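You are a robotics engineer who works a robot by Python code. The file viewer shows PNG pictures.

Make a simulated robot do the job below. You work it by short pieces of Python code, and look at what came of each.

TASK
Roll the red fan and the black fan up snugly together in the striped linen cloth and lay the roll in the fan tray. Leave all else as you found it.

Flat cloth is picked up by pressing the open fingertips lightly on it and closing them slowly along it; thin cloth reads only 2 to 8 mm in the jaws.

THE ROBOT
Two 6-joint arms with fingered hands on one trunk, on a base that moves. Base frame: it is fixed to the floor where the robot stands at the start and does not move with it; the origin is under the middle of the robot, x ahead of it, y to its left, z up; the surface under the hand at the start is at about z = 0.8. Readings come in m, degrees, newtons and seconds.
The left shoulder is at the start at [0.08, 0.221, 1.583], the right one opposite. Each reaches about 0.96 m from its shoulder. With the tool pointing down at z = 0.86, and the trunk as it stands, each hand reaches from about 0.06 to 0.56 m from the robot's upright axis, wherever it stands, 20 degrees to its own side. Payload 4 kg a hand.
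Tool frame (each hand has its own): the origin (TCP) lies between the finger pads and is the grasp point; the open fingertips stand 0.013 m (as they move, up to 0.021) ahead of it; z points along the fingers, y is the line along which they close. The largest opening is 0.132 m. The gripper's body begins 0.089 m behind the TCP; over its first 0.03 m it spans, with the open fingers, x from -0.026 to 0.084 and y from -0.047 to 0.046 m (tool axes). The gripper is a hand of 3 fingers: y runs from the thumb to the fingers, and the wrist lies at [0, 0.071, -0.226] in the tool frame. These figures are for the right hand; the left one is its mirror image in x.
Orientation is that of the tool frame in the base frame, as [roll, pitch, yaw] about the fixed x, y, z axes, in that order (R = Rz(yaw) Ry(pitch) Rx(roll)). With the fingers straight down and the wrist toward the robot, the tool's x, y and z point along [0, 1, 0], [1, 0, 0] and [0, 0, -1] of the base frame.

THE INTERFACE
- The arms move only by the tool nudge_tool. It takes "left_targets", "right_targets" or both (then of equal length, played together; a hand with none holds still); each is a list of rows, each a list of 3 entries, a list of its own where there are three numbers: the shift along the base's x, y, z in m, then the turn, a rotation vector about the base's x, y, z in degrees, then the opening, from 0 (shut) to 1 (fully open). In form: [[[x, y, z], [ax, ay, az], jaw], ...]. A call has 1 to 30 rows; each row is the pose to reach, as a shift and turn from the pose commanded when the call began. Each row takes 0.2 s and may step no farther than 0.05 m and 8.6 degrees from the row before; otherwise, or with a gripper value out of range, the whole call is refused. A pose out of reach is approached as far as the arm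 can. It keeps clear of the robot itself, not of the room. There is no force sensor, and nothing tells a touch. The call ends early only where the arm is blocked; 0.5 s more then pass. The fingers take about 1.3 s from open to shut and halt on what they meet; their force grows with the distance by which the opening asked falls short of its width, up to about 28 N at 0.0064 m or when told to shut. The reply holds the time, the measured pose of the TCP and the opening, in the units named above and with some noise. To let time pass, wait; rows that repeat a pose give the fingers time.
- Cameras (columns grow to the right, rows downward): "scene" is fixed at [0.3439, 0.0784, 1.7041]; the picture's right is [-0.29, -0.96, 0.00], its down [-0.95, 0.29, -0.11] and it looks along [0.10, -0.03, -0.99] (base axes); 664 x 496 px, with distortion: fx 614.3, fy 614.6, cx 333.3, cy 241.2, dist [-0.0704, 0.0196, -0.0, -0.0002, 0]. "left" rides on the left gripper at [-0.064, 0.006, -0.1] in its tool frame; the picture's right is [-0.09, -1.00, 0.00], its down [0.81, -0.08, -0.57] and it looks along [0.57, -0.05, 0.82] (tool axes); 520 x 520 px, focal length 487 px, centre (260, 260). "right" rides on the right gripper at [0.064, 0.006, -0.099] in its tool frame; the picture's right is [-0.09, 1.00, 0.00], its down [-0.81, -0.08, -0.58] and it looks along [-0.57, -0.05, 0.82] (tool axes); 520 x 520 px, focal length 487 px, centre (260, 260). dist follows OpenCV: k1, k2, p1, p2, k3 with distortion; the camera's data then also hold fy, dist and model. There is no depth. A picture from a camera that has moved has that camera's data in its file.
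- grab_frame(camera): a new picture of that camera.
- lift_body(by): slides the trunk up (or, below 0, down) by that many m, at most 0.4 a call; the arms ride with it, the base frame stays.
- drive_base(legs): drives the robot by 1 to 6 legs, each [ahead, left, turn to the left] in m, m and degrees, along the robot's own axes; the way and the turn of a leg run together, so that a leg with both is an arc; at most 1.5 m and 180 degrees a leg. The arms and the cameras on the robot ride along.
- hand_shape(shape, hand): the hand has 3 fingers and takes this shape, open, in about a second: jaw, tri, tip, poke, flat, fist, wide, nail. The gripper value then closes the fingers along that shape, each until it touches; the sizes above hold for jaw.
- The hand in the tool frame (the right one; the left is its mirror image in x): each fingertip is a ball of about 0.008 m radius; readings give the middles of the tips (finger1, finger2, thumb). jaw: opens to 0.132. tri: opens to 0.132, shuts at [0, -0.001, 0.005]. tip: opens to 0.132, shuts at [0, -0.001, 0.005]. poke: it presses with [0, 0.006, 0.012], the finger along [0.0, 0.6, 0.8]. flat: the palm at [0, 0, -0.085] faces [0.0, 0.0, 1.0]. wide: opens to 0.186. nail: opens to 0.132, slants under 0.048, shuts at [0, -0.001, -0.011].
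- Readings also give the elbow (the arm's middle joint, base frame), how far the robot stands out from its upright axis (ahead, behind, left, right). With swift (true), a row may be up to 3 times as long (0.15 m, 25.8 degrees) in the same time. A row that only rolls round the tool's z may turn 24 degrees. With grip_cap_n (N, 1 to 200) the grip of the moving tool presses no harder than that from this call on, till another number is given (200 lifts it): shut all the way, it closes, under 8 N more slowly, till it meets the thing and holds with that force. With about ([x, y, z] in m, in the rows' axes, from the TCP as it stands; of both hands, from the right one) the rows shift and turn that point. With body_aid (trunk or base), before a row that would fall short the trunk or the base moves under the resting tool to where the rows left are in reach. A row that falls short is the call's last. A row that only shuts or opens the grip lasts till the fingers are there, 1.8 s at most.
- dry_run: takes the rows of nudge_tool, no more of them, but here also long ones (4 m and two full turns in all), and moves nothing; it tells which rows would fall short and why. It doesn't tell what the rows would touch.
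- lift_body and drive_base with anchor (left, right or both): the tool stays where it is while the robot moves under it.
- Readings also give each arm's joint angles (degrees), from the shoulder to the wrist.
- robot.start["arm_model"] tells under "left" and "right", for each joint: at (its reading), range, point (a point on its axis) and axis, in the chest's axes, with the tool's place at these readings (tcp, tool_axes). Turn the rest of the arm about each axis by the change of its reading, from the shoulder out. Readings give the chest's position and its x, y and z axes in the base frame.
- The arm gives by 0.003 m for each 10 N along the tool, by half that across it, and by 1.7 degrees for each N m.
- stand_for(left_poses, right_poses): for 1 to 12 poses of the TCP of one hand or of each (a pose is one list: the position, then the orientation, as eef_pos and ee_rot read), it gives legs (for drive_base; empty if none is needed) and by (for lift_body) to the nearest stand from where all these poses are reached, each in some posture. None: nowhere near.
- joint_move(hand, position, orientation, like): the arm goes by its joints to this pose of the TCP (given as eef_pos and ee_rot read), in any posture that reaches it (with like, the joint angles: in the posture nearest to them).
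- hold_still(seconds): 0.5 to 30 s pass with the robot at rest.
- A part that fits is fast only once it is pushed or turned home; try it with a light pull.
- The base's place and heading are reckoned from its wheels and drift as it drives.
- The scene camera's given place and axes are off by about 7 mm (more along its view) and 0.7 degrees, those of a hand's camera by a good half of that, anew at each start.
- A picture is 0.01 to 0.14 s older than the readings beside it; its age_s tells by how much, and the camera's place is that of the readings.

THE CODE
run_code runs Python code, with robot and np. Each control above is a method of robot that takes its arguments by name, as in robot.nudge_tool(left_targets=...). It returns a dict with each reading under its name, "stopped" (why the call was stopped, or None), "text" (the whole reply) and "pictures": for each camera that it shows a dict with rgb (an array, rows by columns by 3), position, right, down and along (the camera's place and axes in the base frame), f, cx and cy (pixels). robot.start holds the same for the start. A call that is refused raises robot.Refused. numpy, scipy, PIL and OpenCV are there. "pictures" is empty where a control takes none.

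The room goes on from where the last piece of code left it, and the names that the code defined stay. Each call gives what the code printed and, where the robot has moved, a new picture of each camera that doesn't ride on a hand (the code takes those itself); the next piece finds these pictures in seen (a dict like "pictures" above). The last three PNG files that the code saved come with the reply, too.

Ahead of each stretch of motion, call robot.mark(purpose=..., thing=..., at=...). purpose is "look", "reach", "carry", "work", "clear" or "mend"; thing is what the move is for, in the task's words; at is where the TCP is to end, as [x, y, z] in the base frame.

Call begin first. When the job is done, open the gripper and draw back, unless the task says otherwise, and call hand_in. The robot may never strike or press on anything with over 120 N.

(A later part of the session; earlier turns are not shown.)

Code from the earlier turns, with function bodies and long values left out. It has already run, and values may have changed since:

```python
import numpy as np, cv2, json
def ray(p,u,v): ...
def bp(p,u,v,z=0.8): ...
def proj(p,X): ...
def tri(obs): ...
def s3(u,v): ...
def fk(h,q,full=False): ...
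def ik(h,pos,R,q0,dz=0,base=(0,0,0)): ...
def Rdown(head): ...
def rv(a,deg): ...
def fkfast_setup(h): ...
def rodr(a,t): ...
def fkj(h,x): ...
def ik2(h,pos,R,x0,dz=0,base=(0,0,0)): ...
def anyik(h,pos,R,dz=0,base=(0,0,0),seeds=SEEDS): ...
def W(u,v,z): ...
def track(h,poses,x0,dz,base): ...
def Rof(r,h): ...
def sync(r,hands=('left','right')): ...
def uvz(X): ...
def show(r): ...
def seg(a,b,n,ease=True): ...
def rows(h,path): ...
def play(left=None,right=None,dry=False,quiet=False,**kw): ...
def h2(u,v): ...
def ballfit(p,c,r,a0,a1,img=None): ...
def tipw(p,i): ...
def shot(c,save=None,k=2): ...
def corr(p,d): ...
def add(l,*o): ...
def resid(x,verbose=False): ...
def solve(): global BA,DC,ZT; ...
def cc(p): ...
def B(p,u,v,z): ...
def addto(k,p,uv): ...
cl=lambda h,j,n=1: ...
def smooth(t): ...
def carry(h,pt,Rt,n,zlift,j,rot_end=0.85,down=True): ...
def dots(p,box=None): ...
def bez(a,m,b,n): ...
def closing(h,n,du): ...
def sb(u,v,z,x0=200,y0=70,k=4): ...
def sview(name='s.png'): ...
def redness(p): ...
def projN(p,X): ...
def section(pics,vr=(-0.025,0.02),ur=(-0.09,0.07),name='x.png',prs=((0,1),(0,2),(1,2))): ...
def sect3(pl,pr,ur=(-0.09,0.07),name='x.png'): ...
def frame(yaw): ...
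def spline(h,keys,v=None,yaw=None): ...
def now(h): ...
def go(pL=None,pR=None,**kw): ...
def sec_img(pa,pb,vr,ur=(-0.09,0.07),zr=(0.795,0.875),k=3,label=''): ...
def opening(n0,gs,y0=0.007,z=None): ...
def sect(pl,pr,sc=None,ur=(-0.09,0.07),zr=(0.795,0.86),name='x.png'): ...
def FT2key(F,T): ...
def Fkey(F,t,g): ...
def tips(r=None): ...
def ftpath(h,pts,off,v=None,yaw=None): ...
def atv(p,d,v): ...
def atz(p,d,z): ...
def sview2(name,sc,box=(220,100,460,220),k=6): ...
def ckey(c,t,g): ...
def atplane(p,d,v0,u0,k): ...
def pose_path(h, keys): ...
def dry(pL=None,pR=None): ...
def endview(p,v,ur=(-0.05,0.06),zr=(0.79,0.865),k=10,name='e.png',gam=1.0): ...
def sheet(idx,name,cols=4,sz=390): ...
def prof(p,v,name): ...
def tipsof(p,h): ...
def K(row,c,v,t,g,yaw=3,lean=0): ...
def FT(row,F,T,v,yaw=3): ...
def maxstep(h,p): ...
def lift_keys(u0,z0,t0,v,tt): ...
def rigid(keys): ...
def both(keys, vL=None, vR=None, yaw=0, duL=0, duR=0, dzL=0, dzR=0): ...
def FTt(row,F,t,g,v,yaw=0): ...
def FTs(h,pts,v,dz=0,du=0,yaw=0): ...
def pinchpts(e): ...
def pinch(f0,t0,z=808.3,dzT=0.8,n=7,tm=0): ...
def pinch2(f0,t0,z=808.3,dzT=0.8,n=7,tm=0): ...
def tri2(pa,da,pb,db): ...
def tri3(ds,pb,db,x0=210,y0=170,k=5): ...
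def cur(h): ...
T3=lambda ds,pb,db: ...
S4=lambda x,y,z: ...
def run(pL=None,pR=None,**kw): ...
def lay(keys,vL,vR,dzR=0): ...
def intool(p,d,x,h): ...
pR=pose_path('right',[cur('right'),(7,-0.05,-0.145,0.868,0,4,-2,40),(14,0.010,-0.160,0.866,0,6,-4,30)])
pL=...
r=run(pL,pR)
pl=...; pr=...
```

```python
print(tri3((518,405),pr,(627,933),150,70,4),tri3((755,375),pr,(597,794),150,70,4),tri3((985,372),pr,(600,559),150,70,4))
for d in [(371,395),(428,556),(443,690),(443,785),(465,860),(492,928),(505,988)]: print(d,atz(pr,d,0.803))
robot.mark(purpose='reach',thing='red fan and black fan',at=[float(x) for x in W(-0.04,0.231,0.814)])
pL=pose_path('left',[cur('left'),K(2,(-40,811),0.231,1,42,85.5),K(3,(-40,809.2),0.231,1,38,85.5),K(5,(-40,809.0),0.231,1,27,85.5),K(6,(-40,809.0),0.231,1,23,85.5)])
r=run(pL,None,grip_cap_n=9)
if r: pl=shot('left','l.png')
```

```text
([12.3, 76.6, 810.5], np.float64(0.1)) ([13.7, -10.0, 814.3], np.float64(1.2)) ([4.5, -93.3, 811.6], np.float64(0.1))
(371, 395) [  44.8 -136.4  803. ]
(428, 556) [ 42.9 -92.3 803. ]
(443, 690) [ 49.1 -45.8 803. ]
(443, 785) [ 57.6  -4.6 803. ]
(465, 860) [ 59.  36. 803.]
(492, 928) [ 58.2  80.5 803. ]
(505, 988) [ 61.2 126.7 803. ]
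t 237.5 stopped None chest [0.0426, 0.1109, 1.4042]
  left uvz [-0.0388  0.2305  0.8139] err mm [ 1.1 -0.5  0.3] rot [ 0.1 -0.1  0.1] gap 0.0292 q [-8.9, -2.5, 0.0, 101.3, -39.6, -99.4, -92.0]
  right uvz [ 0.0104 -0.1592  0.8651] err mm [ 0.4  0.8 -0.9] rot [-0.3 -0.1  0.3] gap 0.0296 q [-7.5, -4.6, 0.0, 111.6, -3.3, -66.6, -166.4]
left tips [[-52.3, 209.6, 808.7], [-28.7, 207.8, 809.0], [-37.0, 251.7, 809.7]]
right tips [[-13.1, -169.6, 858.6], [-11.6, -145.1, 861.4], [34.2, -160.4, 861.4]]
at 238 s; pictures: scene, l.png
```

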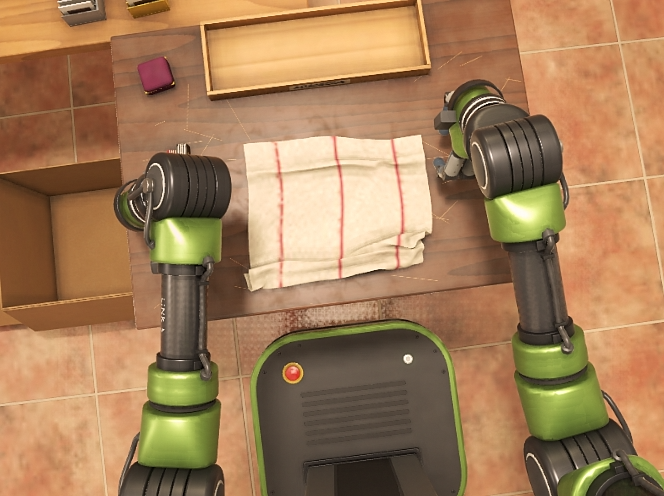

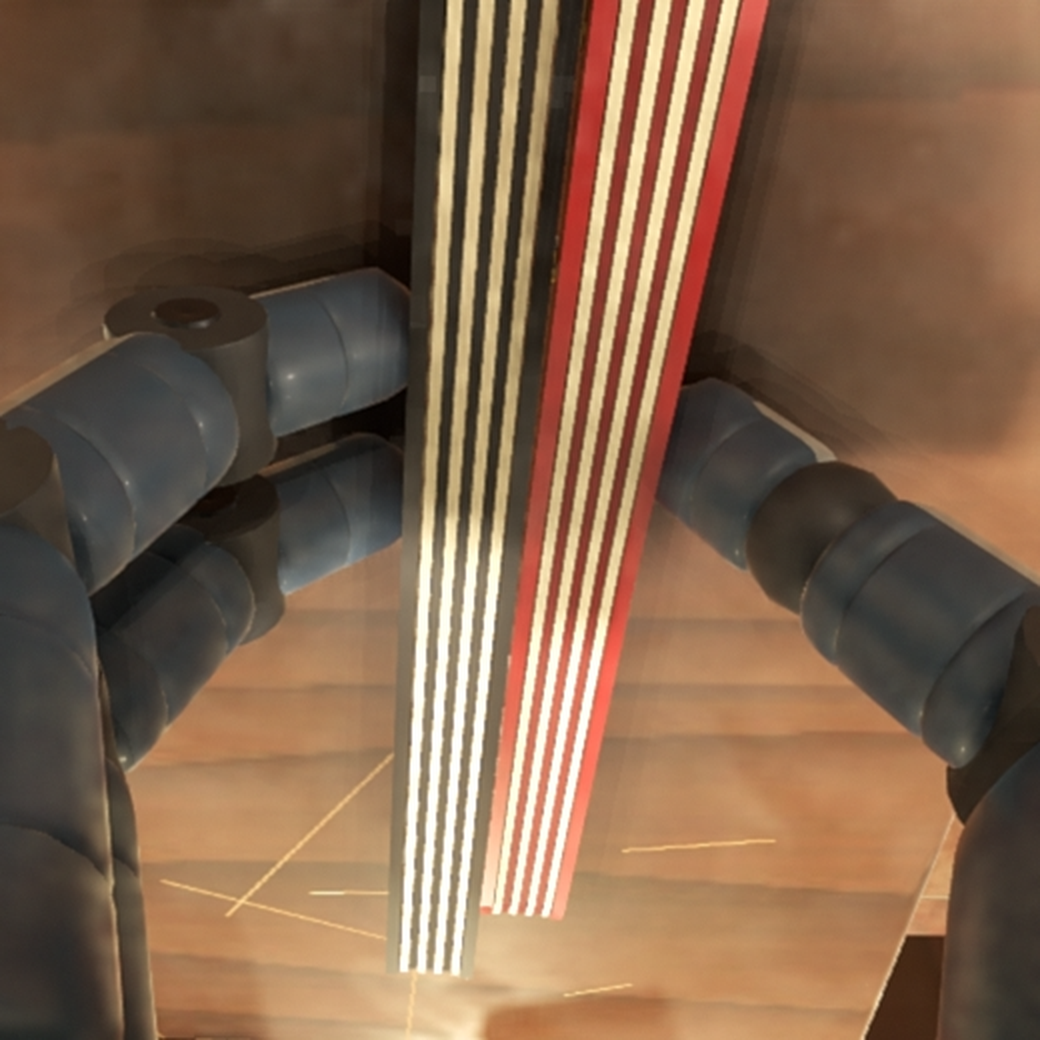

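```python
robot.mark(purpose='carry',thing='red fan and black fan',at=[float(x) for x in W(0.078,-0.004,0.815)])
pL=pose_path('left',[cur('left'),K(3,(-36,838),0.222,1,23,79),K(9,(20,856),0.115,0,23,38),K(15,(73,840),0.008,0,23,1),K(18,(77.5,816),-0.004,0,23,-3.2)])
r=run(pL,None)
if r: pl=shot('left','l.png'); pr=shot('right','r.png'); sc=shot('scene'); sview2('s.png',sc,(200,70,480,320),4)
```

```text
t 241.7 stopped None chest [0.042, 0.1111, 1.4037]
  left uvz [ 0.0774 -0.0049  0.8211] err mm [-0.1 -0.9  0.5] rot [-0.2  0.1  0.3] gap 0.0296 q [-28.1, 13.4, 0.0, 83.0, -18.1, -60.4, -151.1]
  right uvz [ 0.0105 -0.1596  0.8649] err mm [ 0.5  0.4 -1.1] rot [-0.3 -0.1  0.3] gap 0.0296 q [-7.5, -4.7, 0.0, 111.7, -3.3, -66.6, -166.3]
left tips [[56.2, 8.0, 815.6], [55.1, -15.6, 815.9], [98.7, -6.5, 818.0]]
right tips [[-12.9, -170.0, 858.4], [-11.4, -145.5, 861.2], [34.4, -160.7, 861.2]]
at 243 s; pictures: scene, l.png, r.png, s.png
```

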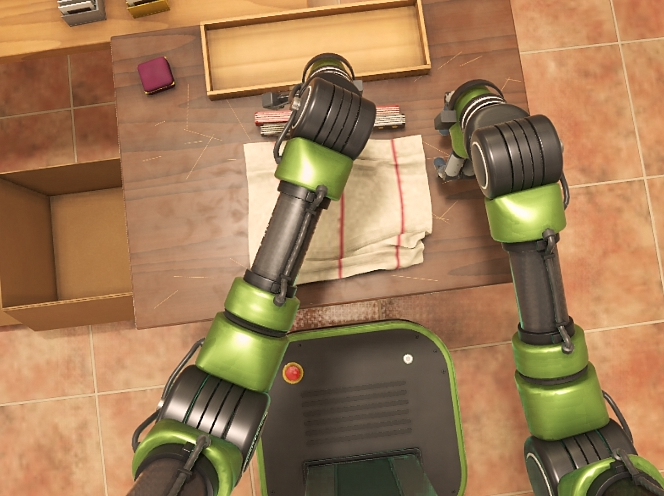

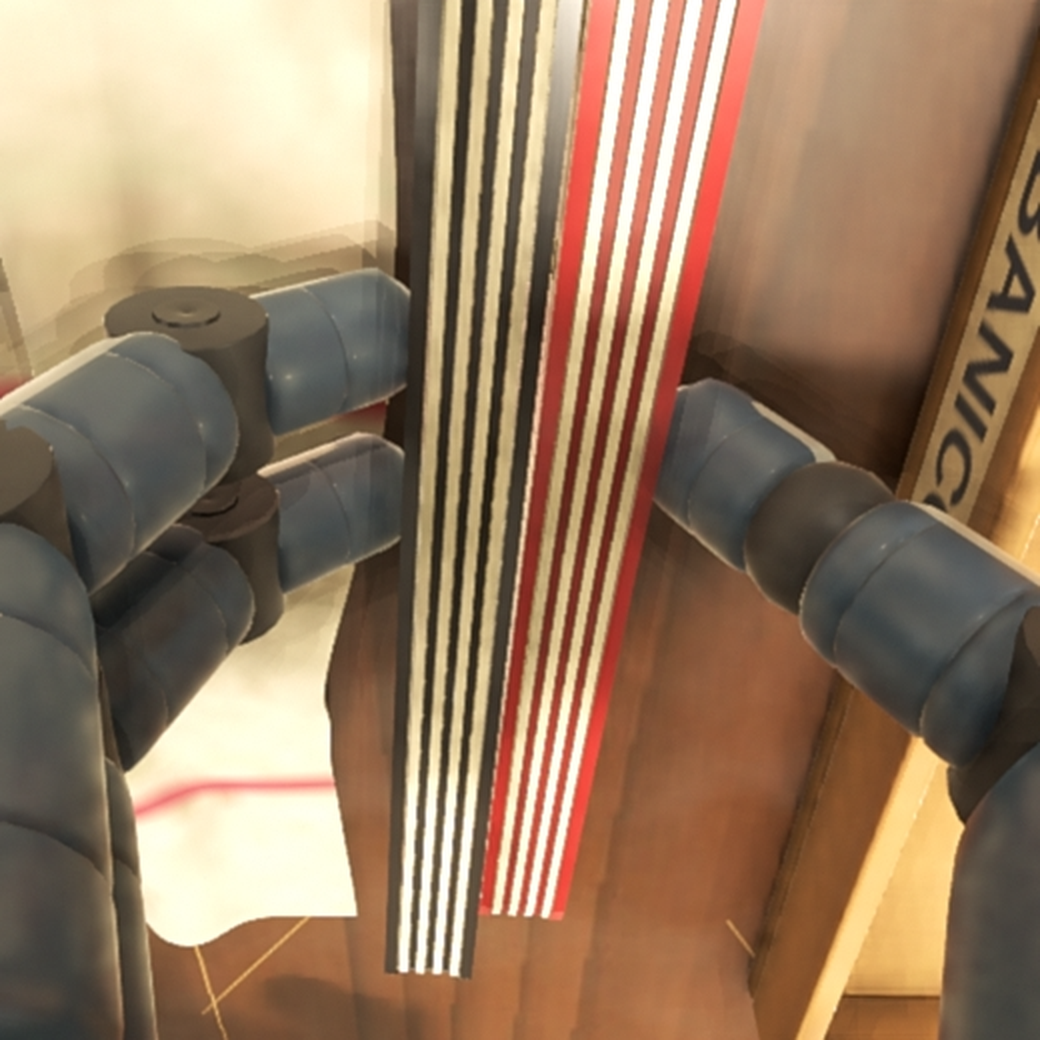

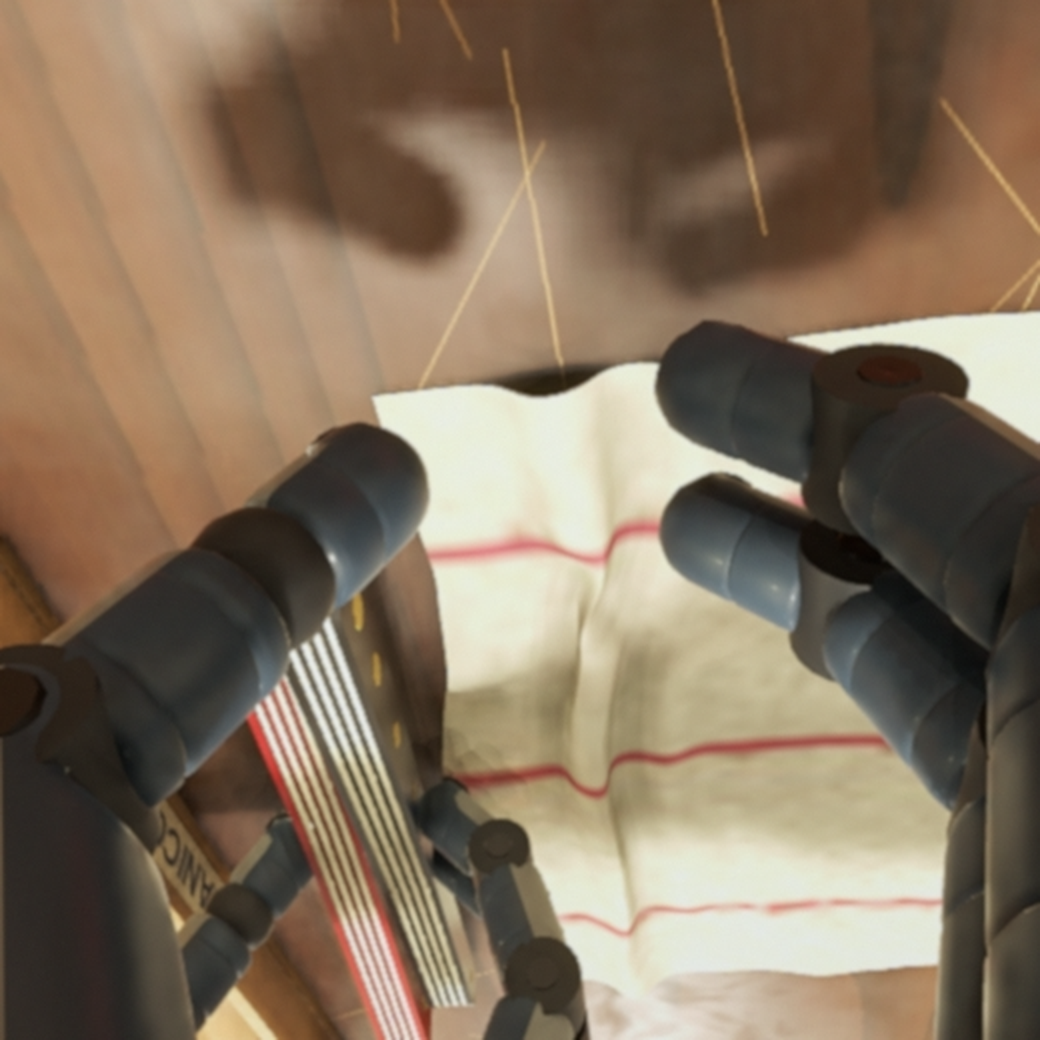

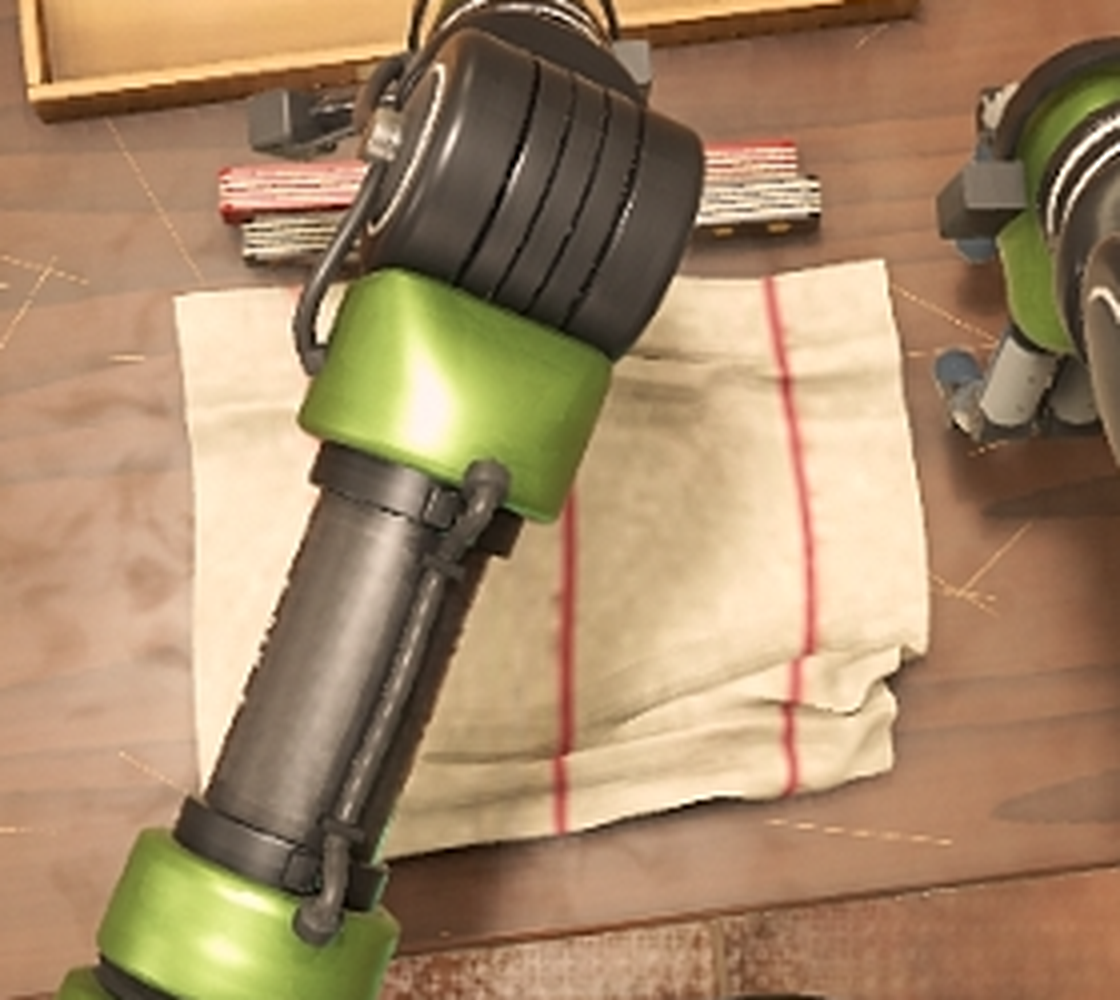

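```python
robot.mark(purpose='carry',thing='red fan and black fan',at=[float(x) for x in W(0.0765,-0.004,0.8145)])
pL=pose_path('left',[cur('left'),K(2,(76.5,809.6),-0.004,0,23,-3.2),K(3,(76.5,809.6),-0.004,0,29,-3.2),K(5,(76.5,812),-0.004,0,41,-3.2)])
r=run(pL,None)
robot.mark(purpose='reach',thing='striped linen cloth',at=[float(x) for x in W(0.013,0.064,0.813)])
pL=pose_path('left',[cur('left'),K(3,(75,845),-0.002,0,43,-3.2),K(7,(35,848),0.045,0,36,-2),K(11,(13,824),0.064,0,30,-1)])
pR=pose_path('right',[cur('right'),(4,0.009,-0.145,0.862,0,4,-4,30),K(11,(7,824),-0.076,0,30,-5)])
r=run(pL,pR)
if r: pl=shot('left','l.png'); pr=shot('right','r.png'); sc=shot('scene'); sview2('s.png',sc,(200,70,480,320),4)
```

```text
t 245.0 stopped None chest [0.0419, 0.1111, 1.4037]
  left uvz [ 0.0769 -0.0058  0.8167] err mm [ 0.4 -1.8  0.1] rot [-0.3  0.1  0.3] gap 0.0408 q [-28.2, 13.3, 0.0, 82.3, -18.3, -59.7, -150.6]
  right uvz [ 0.0104 -0.1596  0.865 ] err mm [ 0.4  0.4 -1. ] rot [-0.3 -0.1  0.3] gap 0.0296 q [-7.5, -4.7, 0.0, 111.7, -3.3, -66.6, -166.3]
left tips [[49.6, 7.5, 812.0], [47.5, -15.6, 812.1], [105.3, -6.3, 812.6]]
right tips [[-13.0, -170.0, 858.5], [-11.5, -145.5, 861.3], [34.3, -160.7, 861.3]]
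t 247.8 stopped None chest [0.0432, 0.1113, 1.4033]
  left uvz [0.0129 0.0636 0.8291] err mm [-0.1 -0.4  0.5] rot [-0.5  0.  -0.3] gap 0.0313 q [-23.7, 0.0, 0.0, 100.8, -15.6, -63.8, -155.3]
  right uvz [ 0.0072 -0.0753  0.8272] err mm [ 0.2  0.7 -1.4] rot [-0.2 -0.2 -0.2] gap 0.0296 q [-24.3, -1.1, 0.0, 101.7, -20.7, -65.7, -147.9]
left tips [[-9.4, 76.0, 823.9], [-10.4, 51.7, 824.7], [37.3, 63.2, 825.2]]
right tips [[-16.6, -85.7, 822.0], [-14.4, -61.1, 822.2], [31.0, -77.5, 823.5]]
at 248 s; pictures: scene, l.png, r.png, s.png
```

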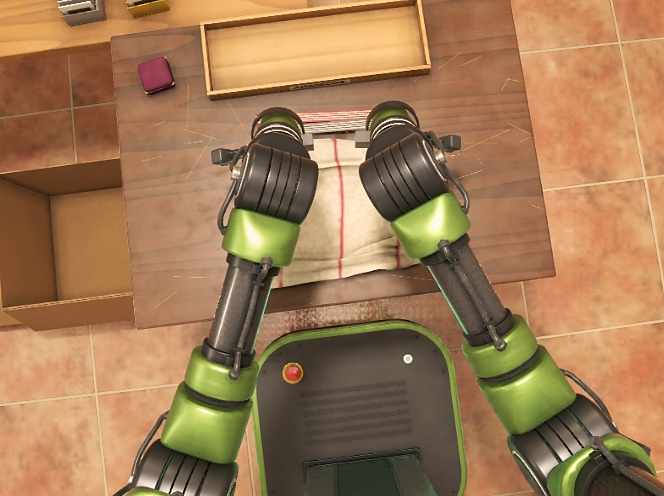

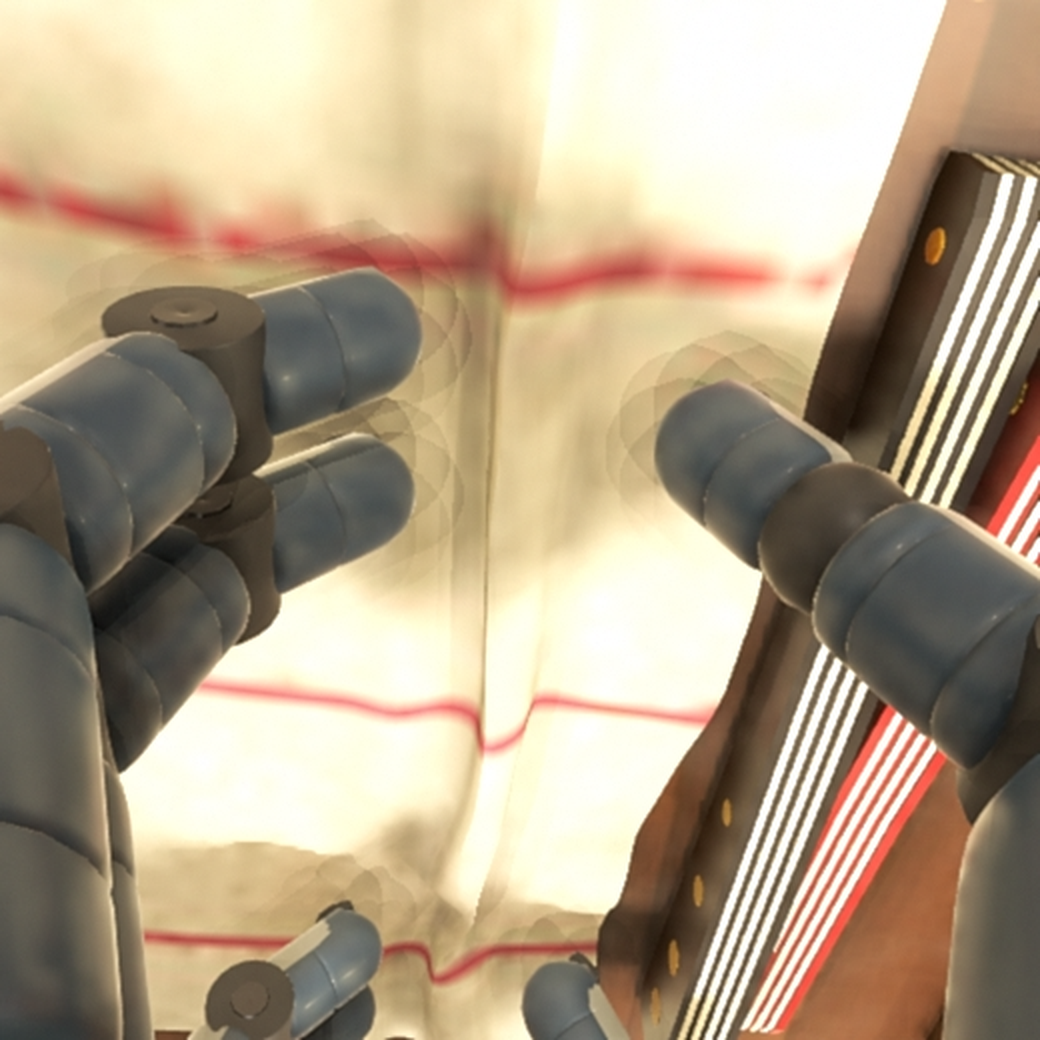

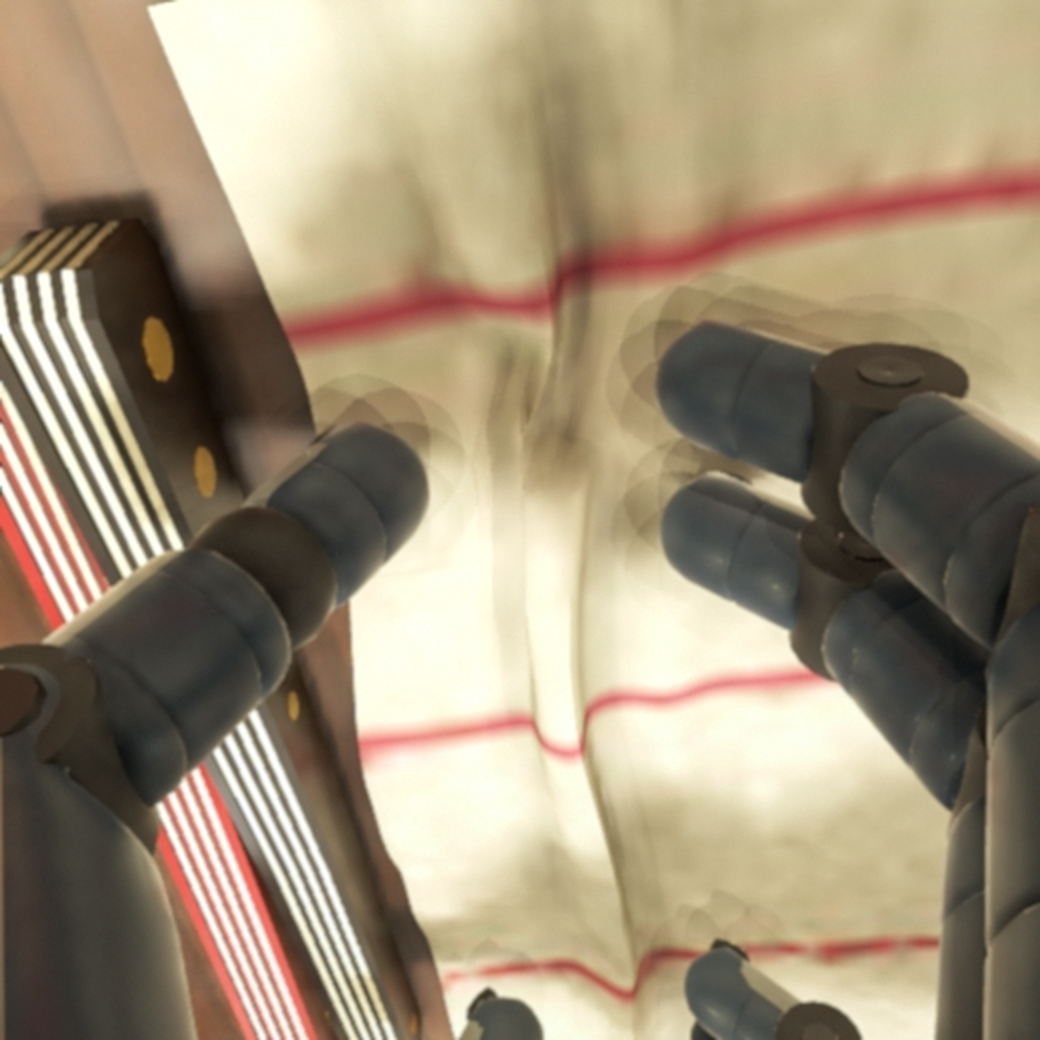

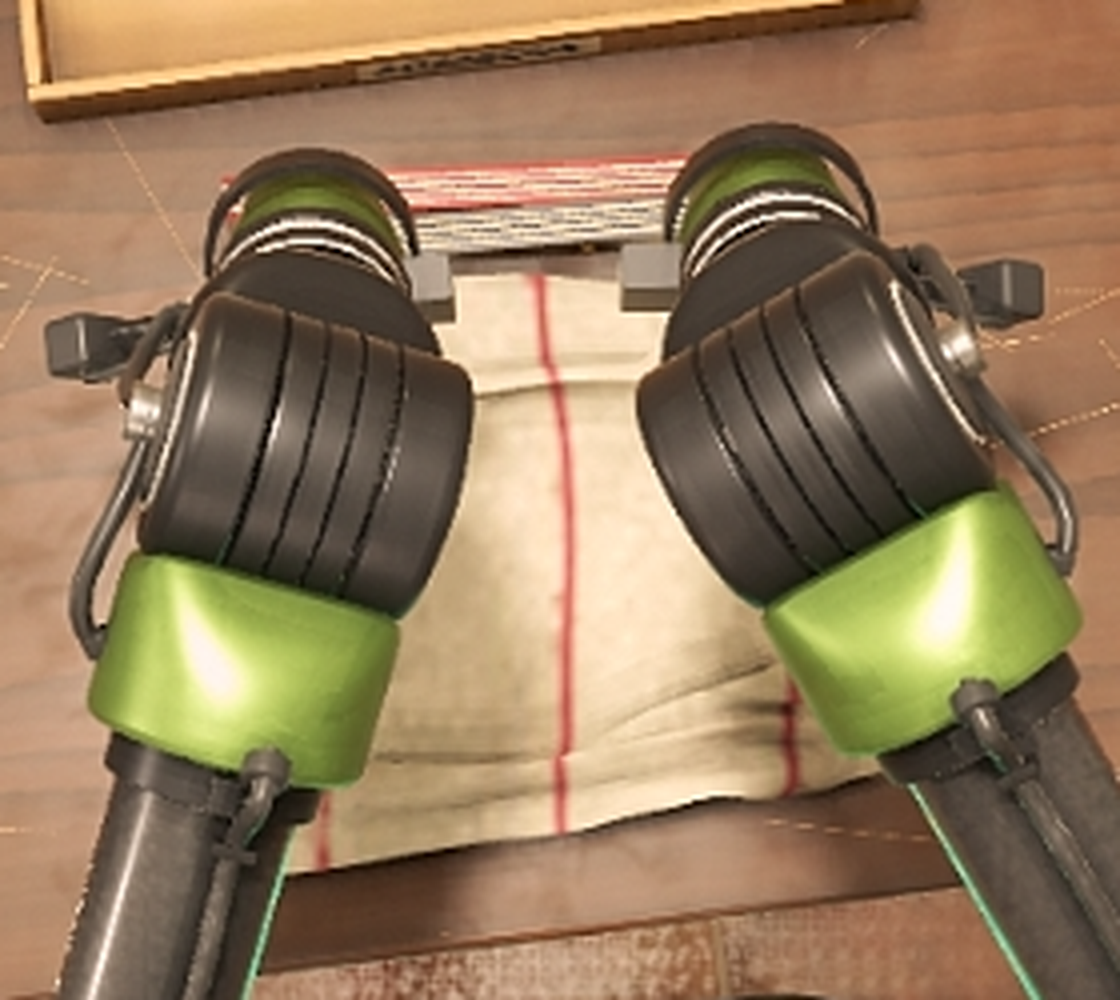

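```python
pL=pose_path('left',[cur('left'),K(2,(12.5,812),0.064,0,30,-1),K(4,(12.5,808.1),0.064,0,29,-1),K(10,(12.5,808.2),0.064,0,6,-1),K(12,(12.5,808.6),0.064,0,0,-1),K(13,(12.5,808.8),0.064,0,0,-1)])
pR=pose_path('right',[cur('right'),K(2,(7,813),-0.076,0,30,-5),K(4,(7,809.5),-0.076,0,29,-5),K(10,(7,809.5),-0.076,0,6,-5),K(12,(7,810),-0.076,0,0,-5),K(13,(7,810.2),-0.076,0,0,-5)])
r=run(pL,pR,grip_cap_n=12)
if r: pl=shot('left','l.png'); pr=shot('right','r.png')
```

```text
t 251.9 stopped None chest [0.0429, 0.1112, 1.4033]
  left uvz [0.0105 0.0644 0.8141] err mm [-2.   0.4  0.7] rot [-0.5  0.1 -0.3] gap 0.0033 q [-23.8, -0.2, 0.0, 98.6, -16.0, -61.4, -154.4]
  right uvz [ 0.0073 -0.0763  0.8129] err mm [ 0.3 -0.3 -1.9] rot [-0.2 -0.3 -0.2] gap 0.0044 q [-24.2, -1.3, 0.0, 99.5, -21.0, -63.4, -147.0]
left tips [[4.7, 76.0, 810.1], [3.9, 52.0, 809.9], [15.5, 64.5, 813.1]]
right tips [[-0.9, -88.2, 809.7], [1.2, -63.6, 807.9], [12.2, -76.6, 811.9]]
at 252 s; pictures: scene, l.png, r.png
```

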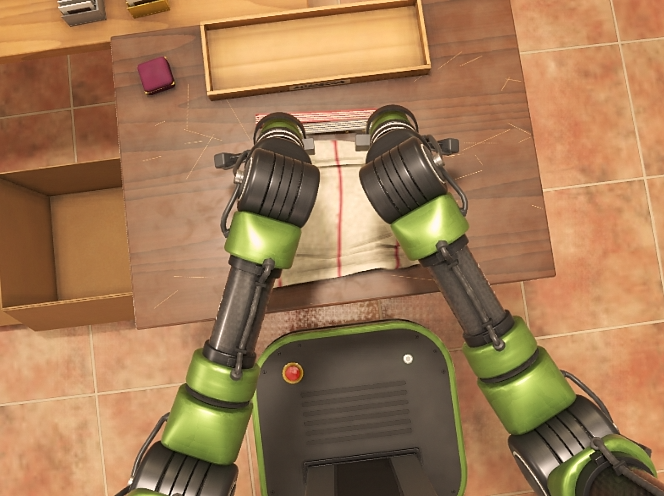

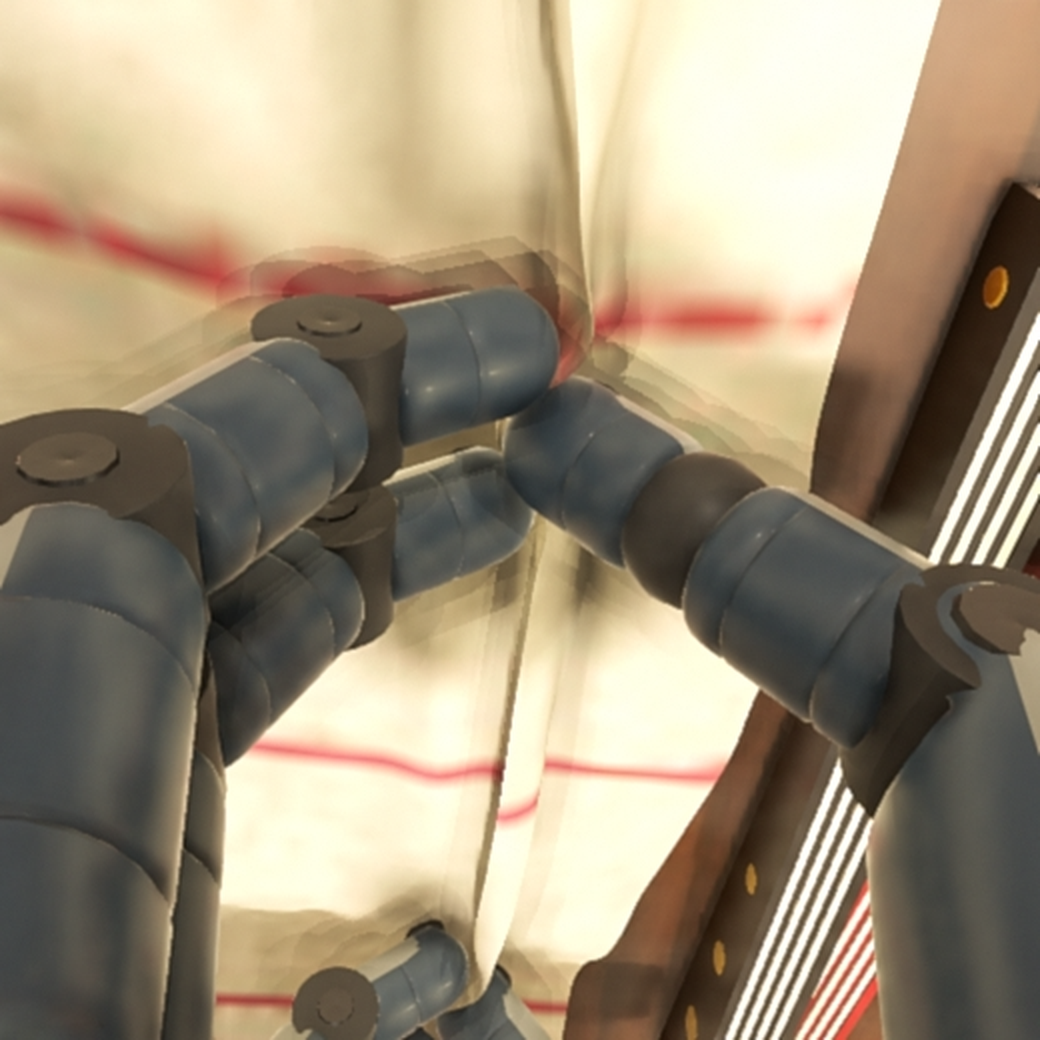

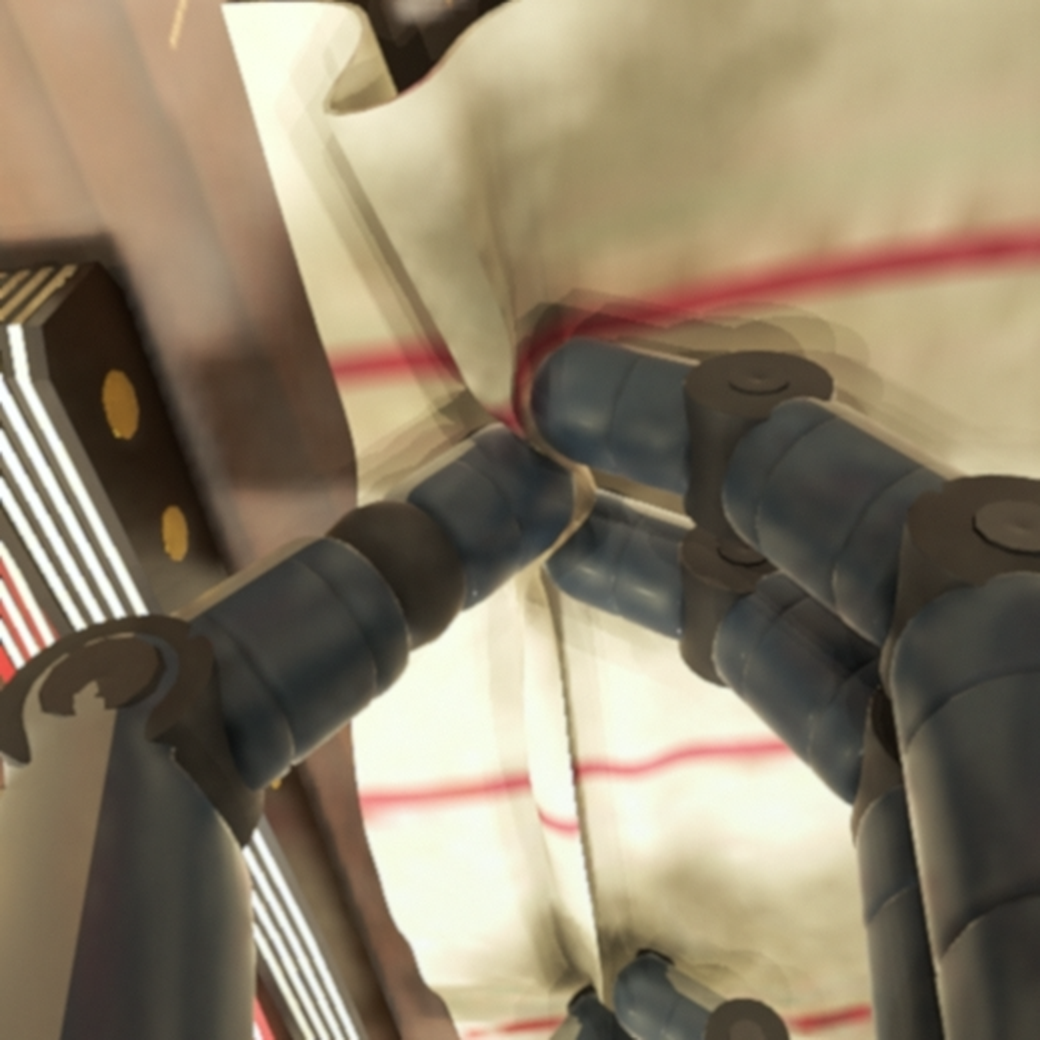

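```python
robot.mark(purpose='work',thing='striped linen cloth',at=[float(x) for x in W(0.085,0.064,0.84)])
pL=pose_path('left',[cur('left'),(2,0.013,0.064,0.828,-2,0,-1,0),(7,0.036,0.064,0.884,-12,0,-2,0)])
pR=pose_path('right',[cur('right'),(2,0.007,-0.076,0.830,-2,0,-5,0),(7,0.029,-0.076,0.886,-12,0,-4,0)])
r=run(pL,pR)
if r: pl=shot('left','l.png'); pr=shot('right','r.png'); sc=shot('scene'); sview2('s.png',sc,(200,70,480,320),4)
```

```text
t 253.9 stopped None chest [0.0429, 0.1112, 1.4033]
  left uvz [0.037  0.0631 0.8836] err mm [ 1.  -0.9 -0.4] rot [-0.1  0.1  0.2] gap 0.0026 q [-25.1, -2.4, 0.0, 109.4, -21.2, -59.2, -153.9]
  right uvz [ 0.0298 -0.075   0.8854] err mm [ 0.8  1.  -0.6] rot [-0.1 -0.2 -0.2] gap 0.0034 q [-26.0, -3.4, 0.0, 110.5, -27.0, -61.8, -146.9]
left tips [[32.3, 74.7, 878.5], [31.4, 50.7, 878.1], [42.1, 63.2, 883.7]]
right tips [[22.9, -86.7, 880.1], [25.5, -62.9, 881.1], [34.8, -75.2, 885.5]]
at 254 s; pictures: scene, l.png, r.png, s.png
```

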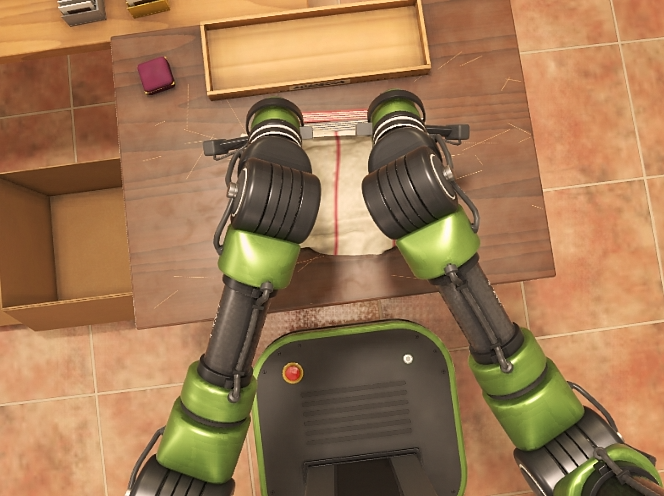

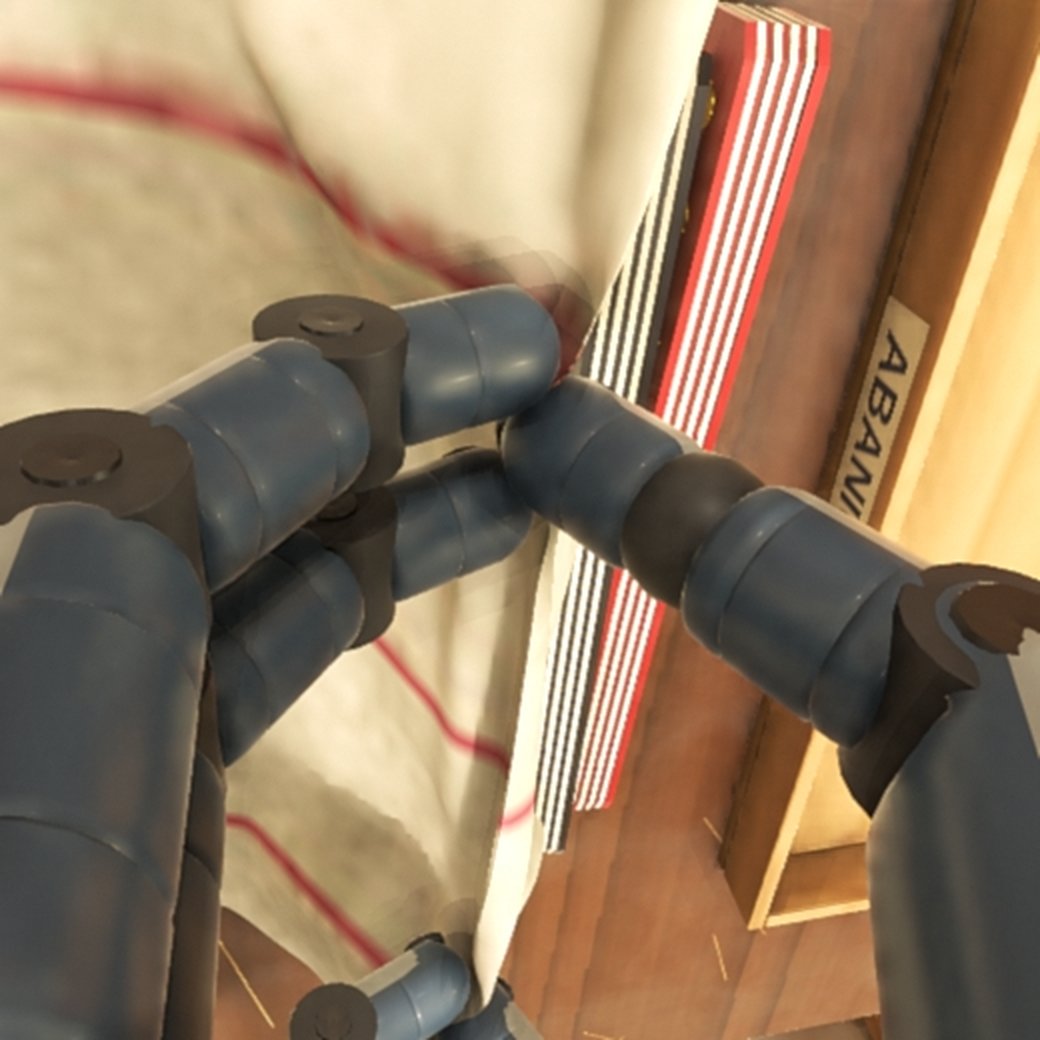

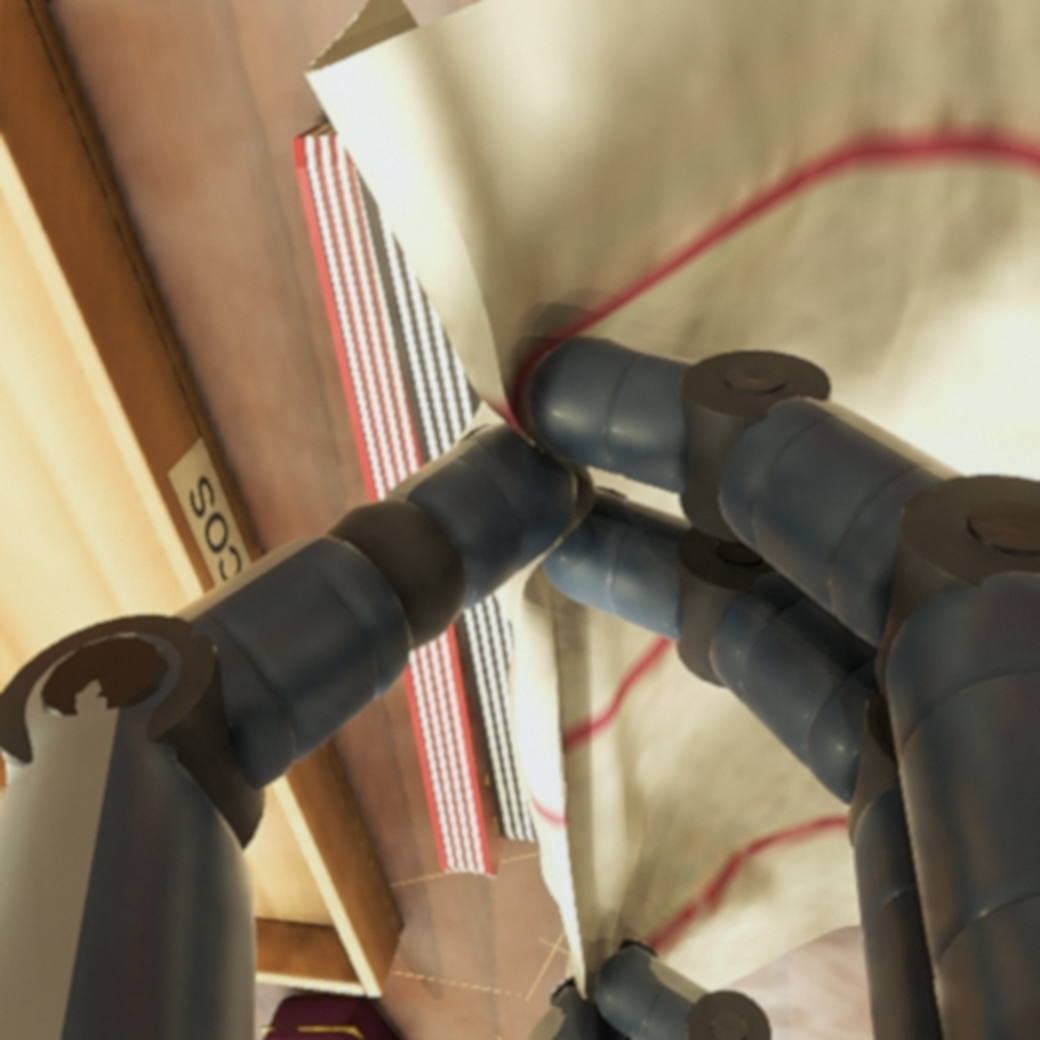

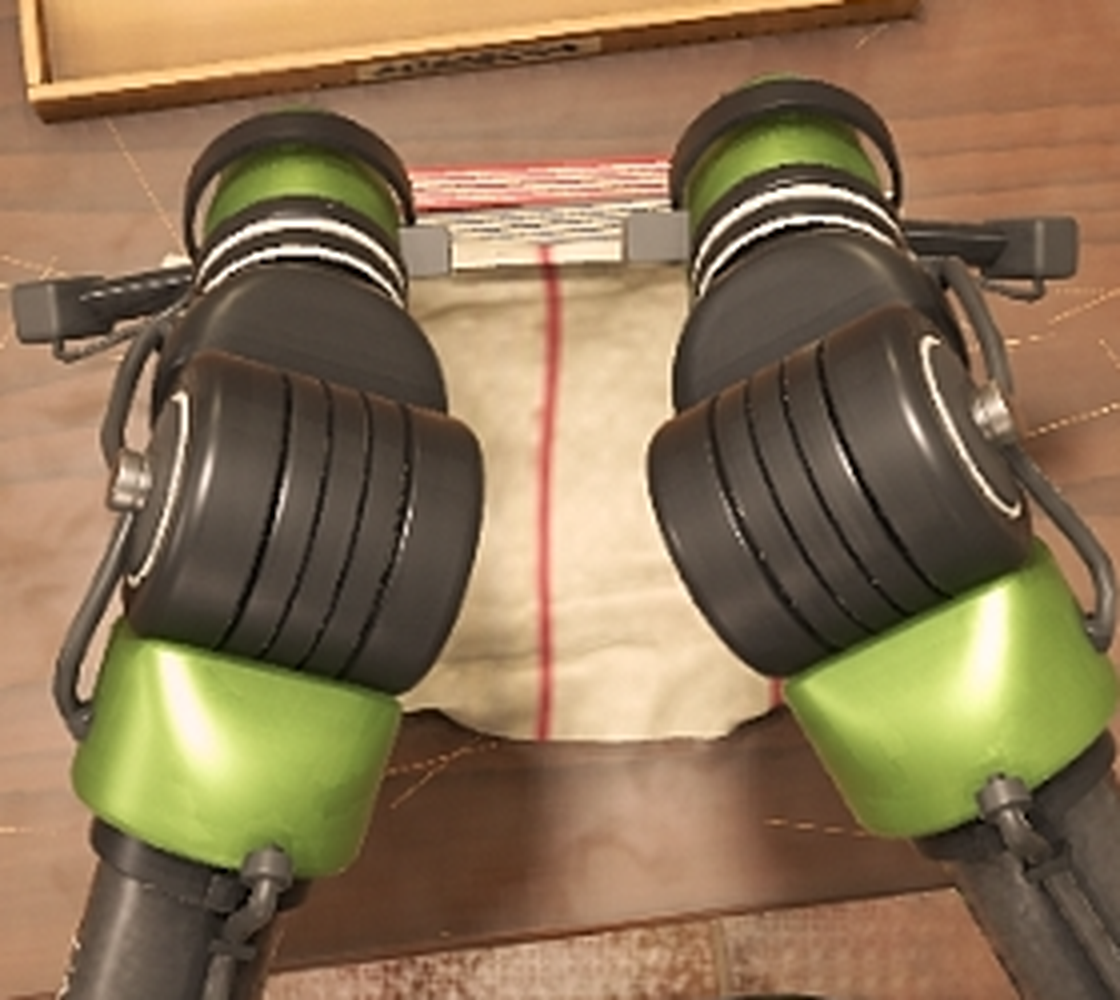

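```python
print(np.round(1000*sb(550,208,0.8195,200,70,4)),tri2(pl,(790,30),pr,(468,872)),tri2(pl,(595,806),pr,(318,137)))
pL=pose_path('left',[cur('left'),(4,0.085,0.063,0.886,-14,0,-3,0),(7,0.109,0.062,0.874,-12,0,-3,0),(10,0.103,0.062,0.853,-8,0,-3,0),(14,0.081,0.062,0.841,-2,0,-3,0)])
pR=pose_path('right',[cur('right'),(4,0.078,-0.075,0.887,-14,0,-3,0),(7,0.102,-0.075,0.875,-12,0,-3,0),(10,0.096,-0.075,0.854,-8,0,-3,0),(14,0.074,-0.075,0.842,-2,0,-3,0)])
r=run(pL,pR)
if r: pl=shot('left','l.png'); pr=shot('right','r.png'); sc=shot('scene'); sview2('s.png',sc,(200,70,480,320),4)
```

```text
[ 73. -15. 820.] ([89.7, 100.7, 825.2], np.float64(0.1)) ([81.3, -106.1, 816.9], np.float64(2.3))
t 257.4 stopped None chest [0.0436, 0.111, 1.4033]
  left uvz [0.0803 0.0604 0.8428] err mm [-0.7 -1.6  1.8] rot [0.1 0.1 0. ] gap 0.0026 q [-20.8, 8.5, 0.0, 92.5, -13.4, -61.1, -160.1]
  right uvz [ 0.0733 -0.0742  0.8399] err mm [-0.7  0.8 -2.1] rot [-0.  -0.4 -0.2] gap 0.0035 q [-20.8, 7.0, 0.0, 94.0, -18.1, -62.3, -153.1]
left tips [[75.0, 72.2, 838.7], [73.5, 48.2, 838.3], [85.3, 60.4, 842.0]]
right tips [[65.8, -85.9, 835.7], [68.2, -62.1, 836.6], [78.2, -74.3, 839.1]]
at 259 s; pictures: scene, l.png, r.png, s.png
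```

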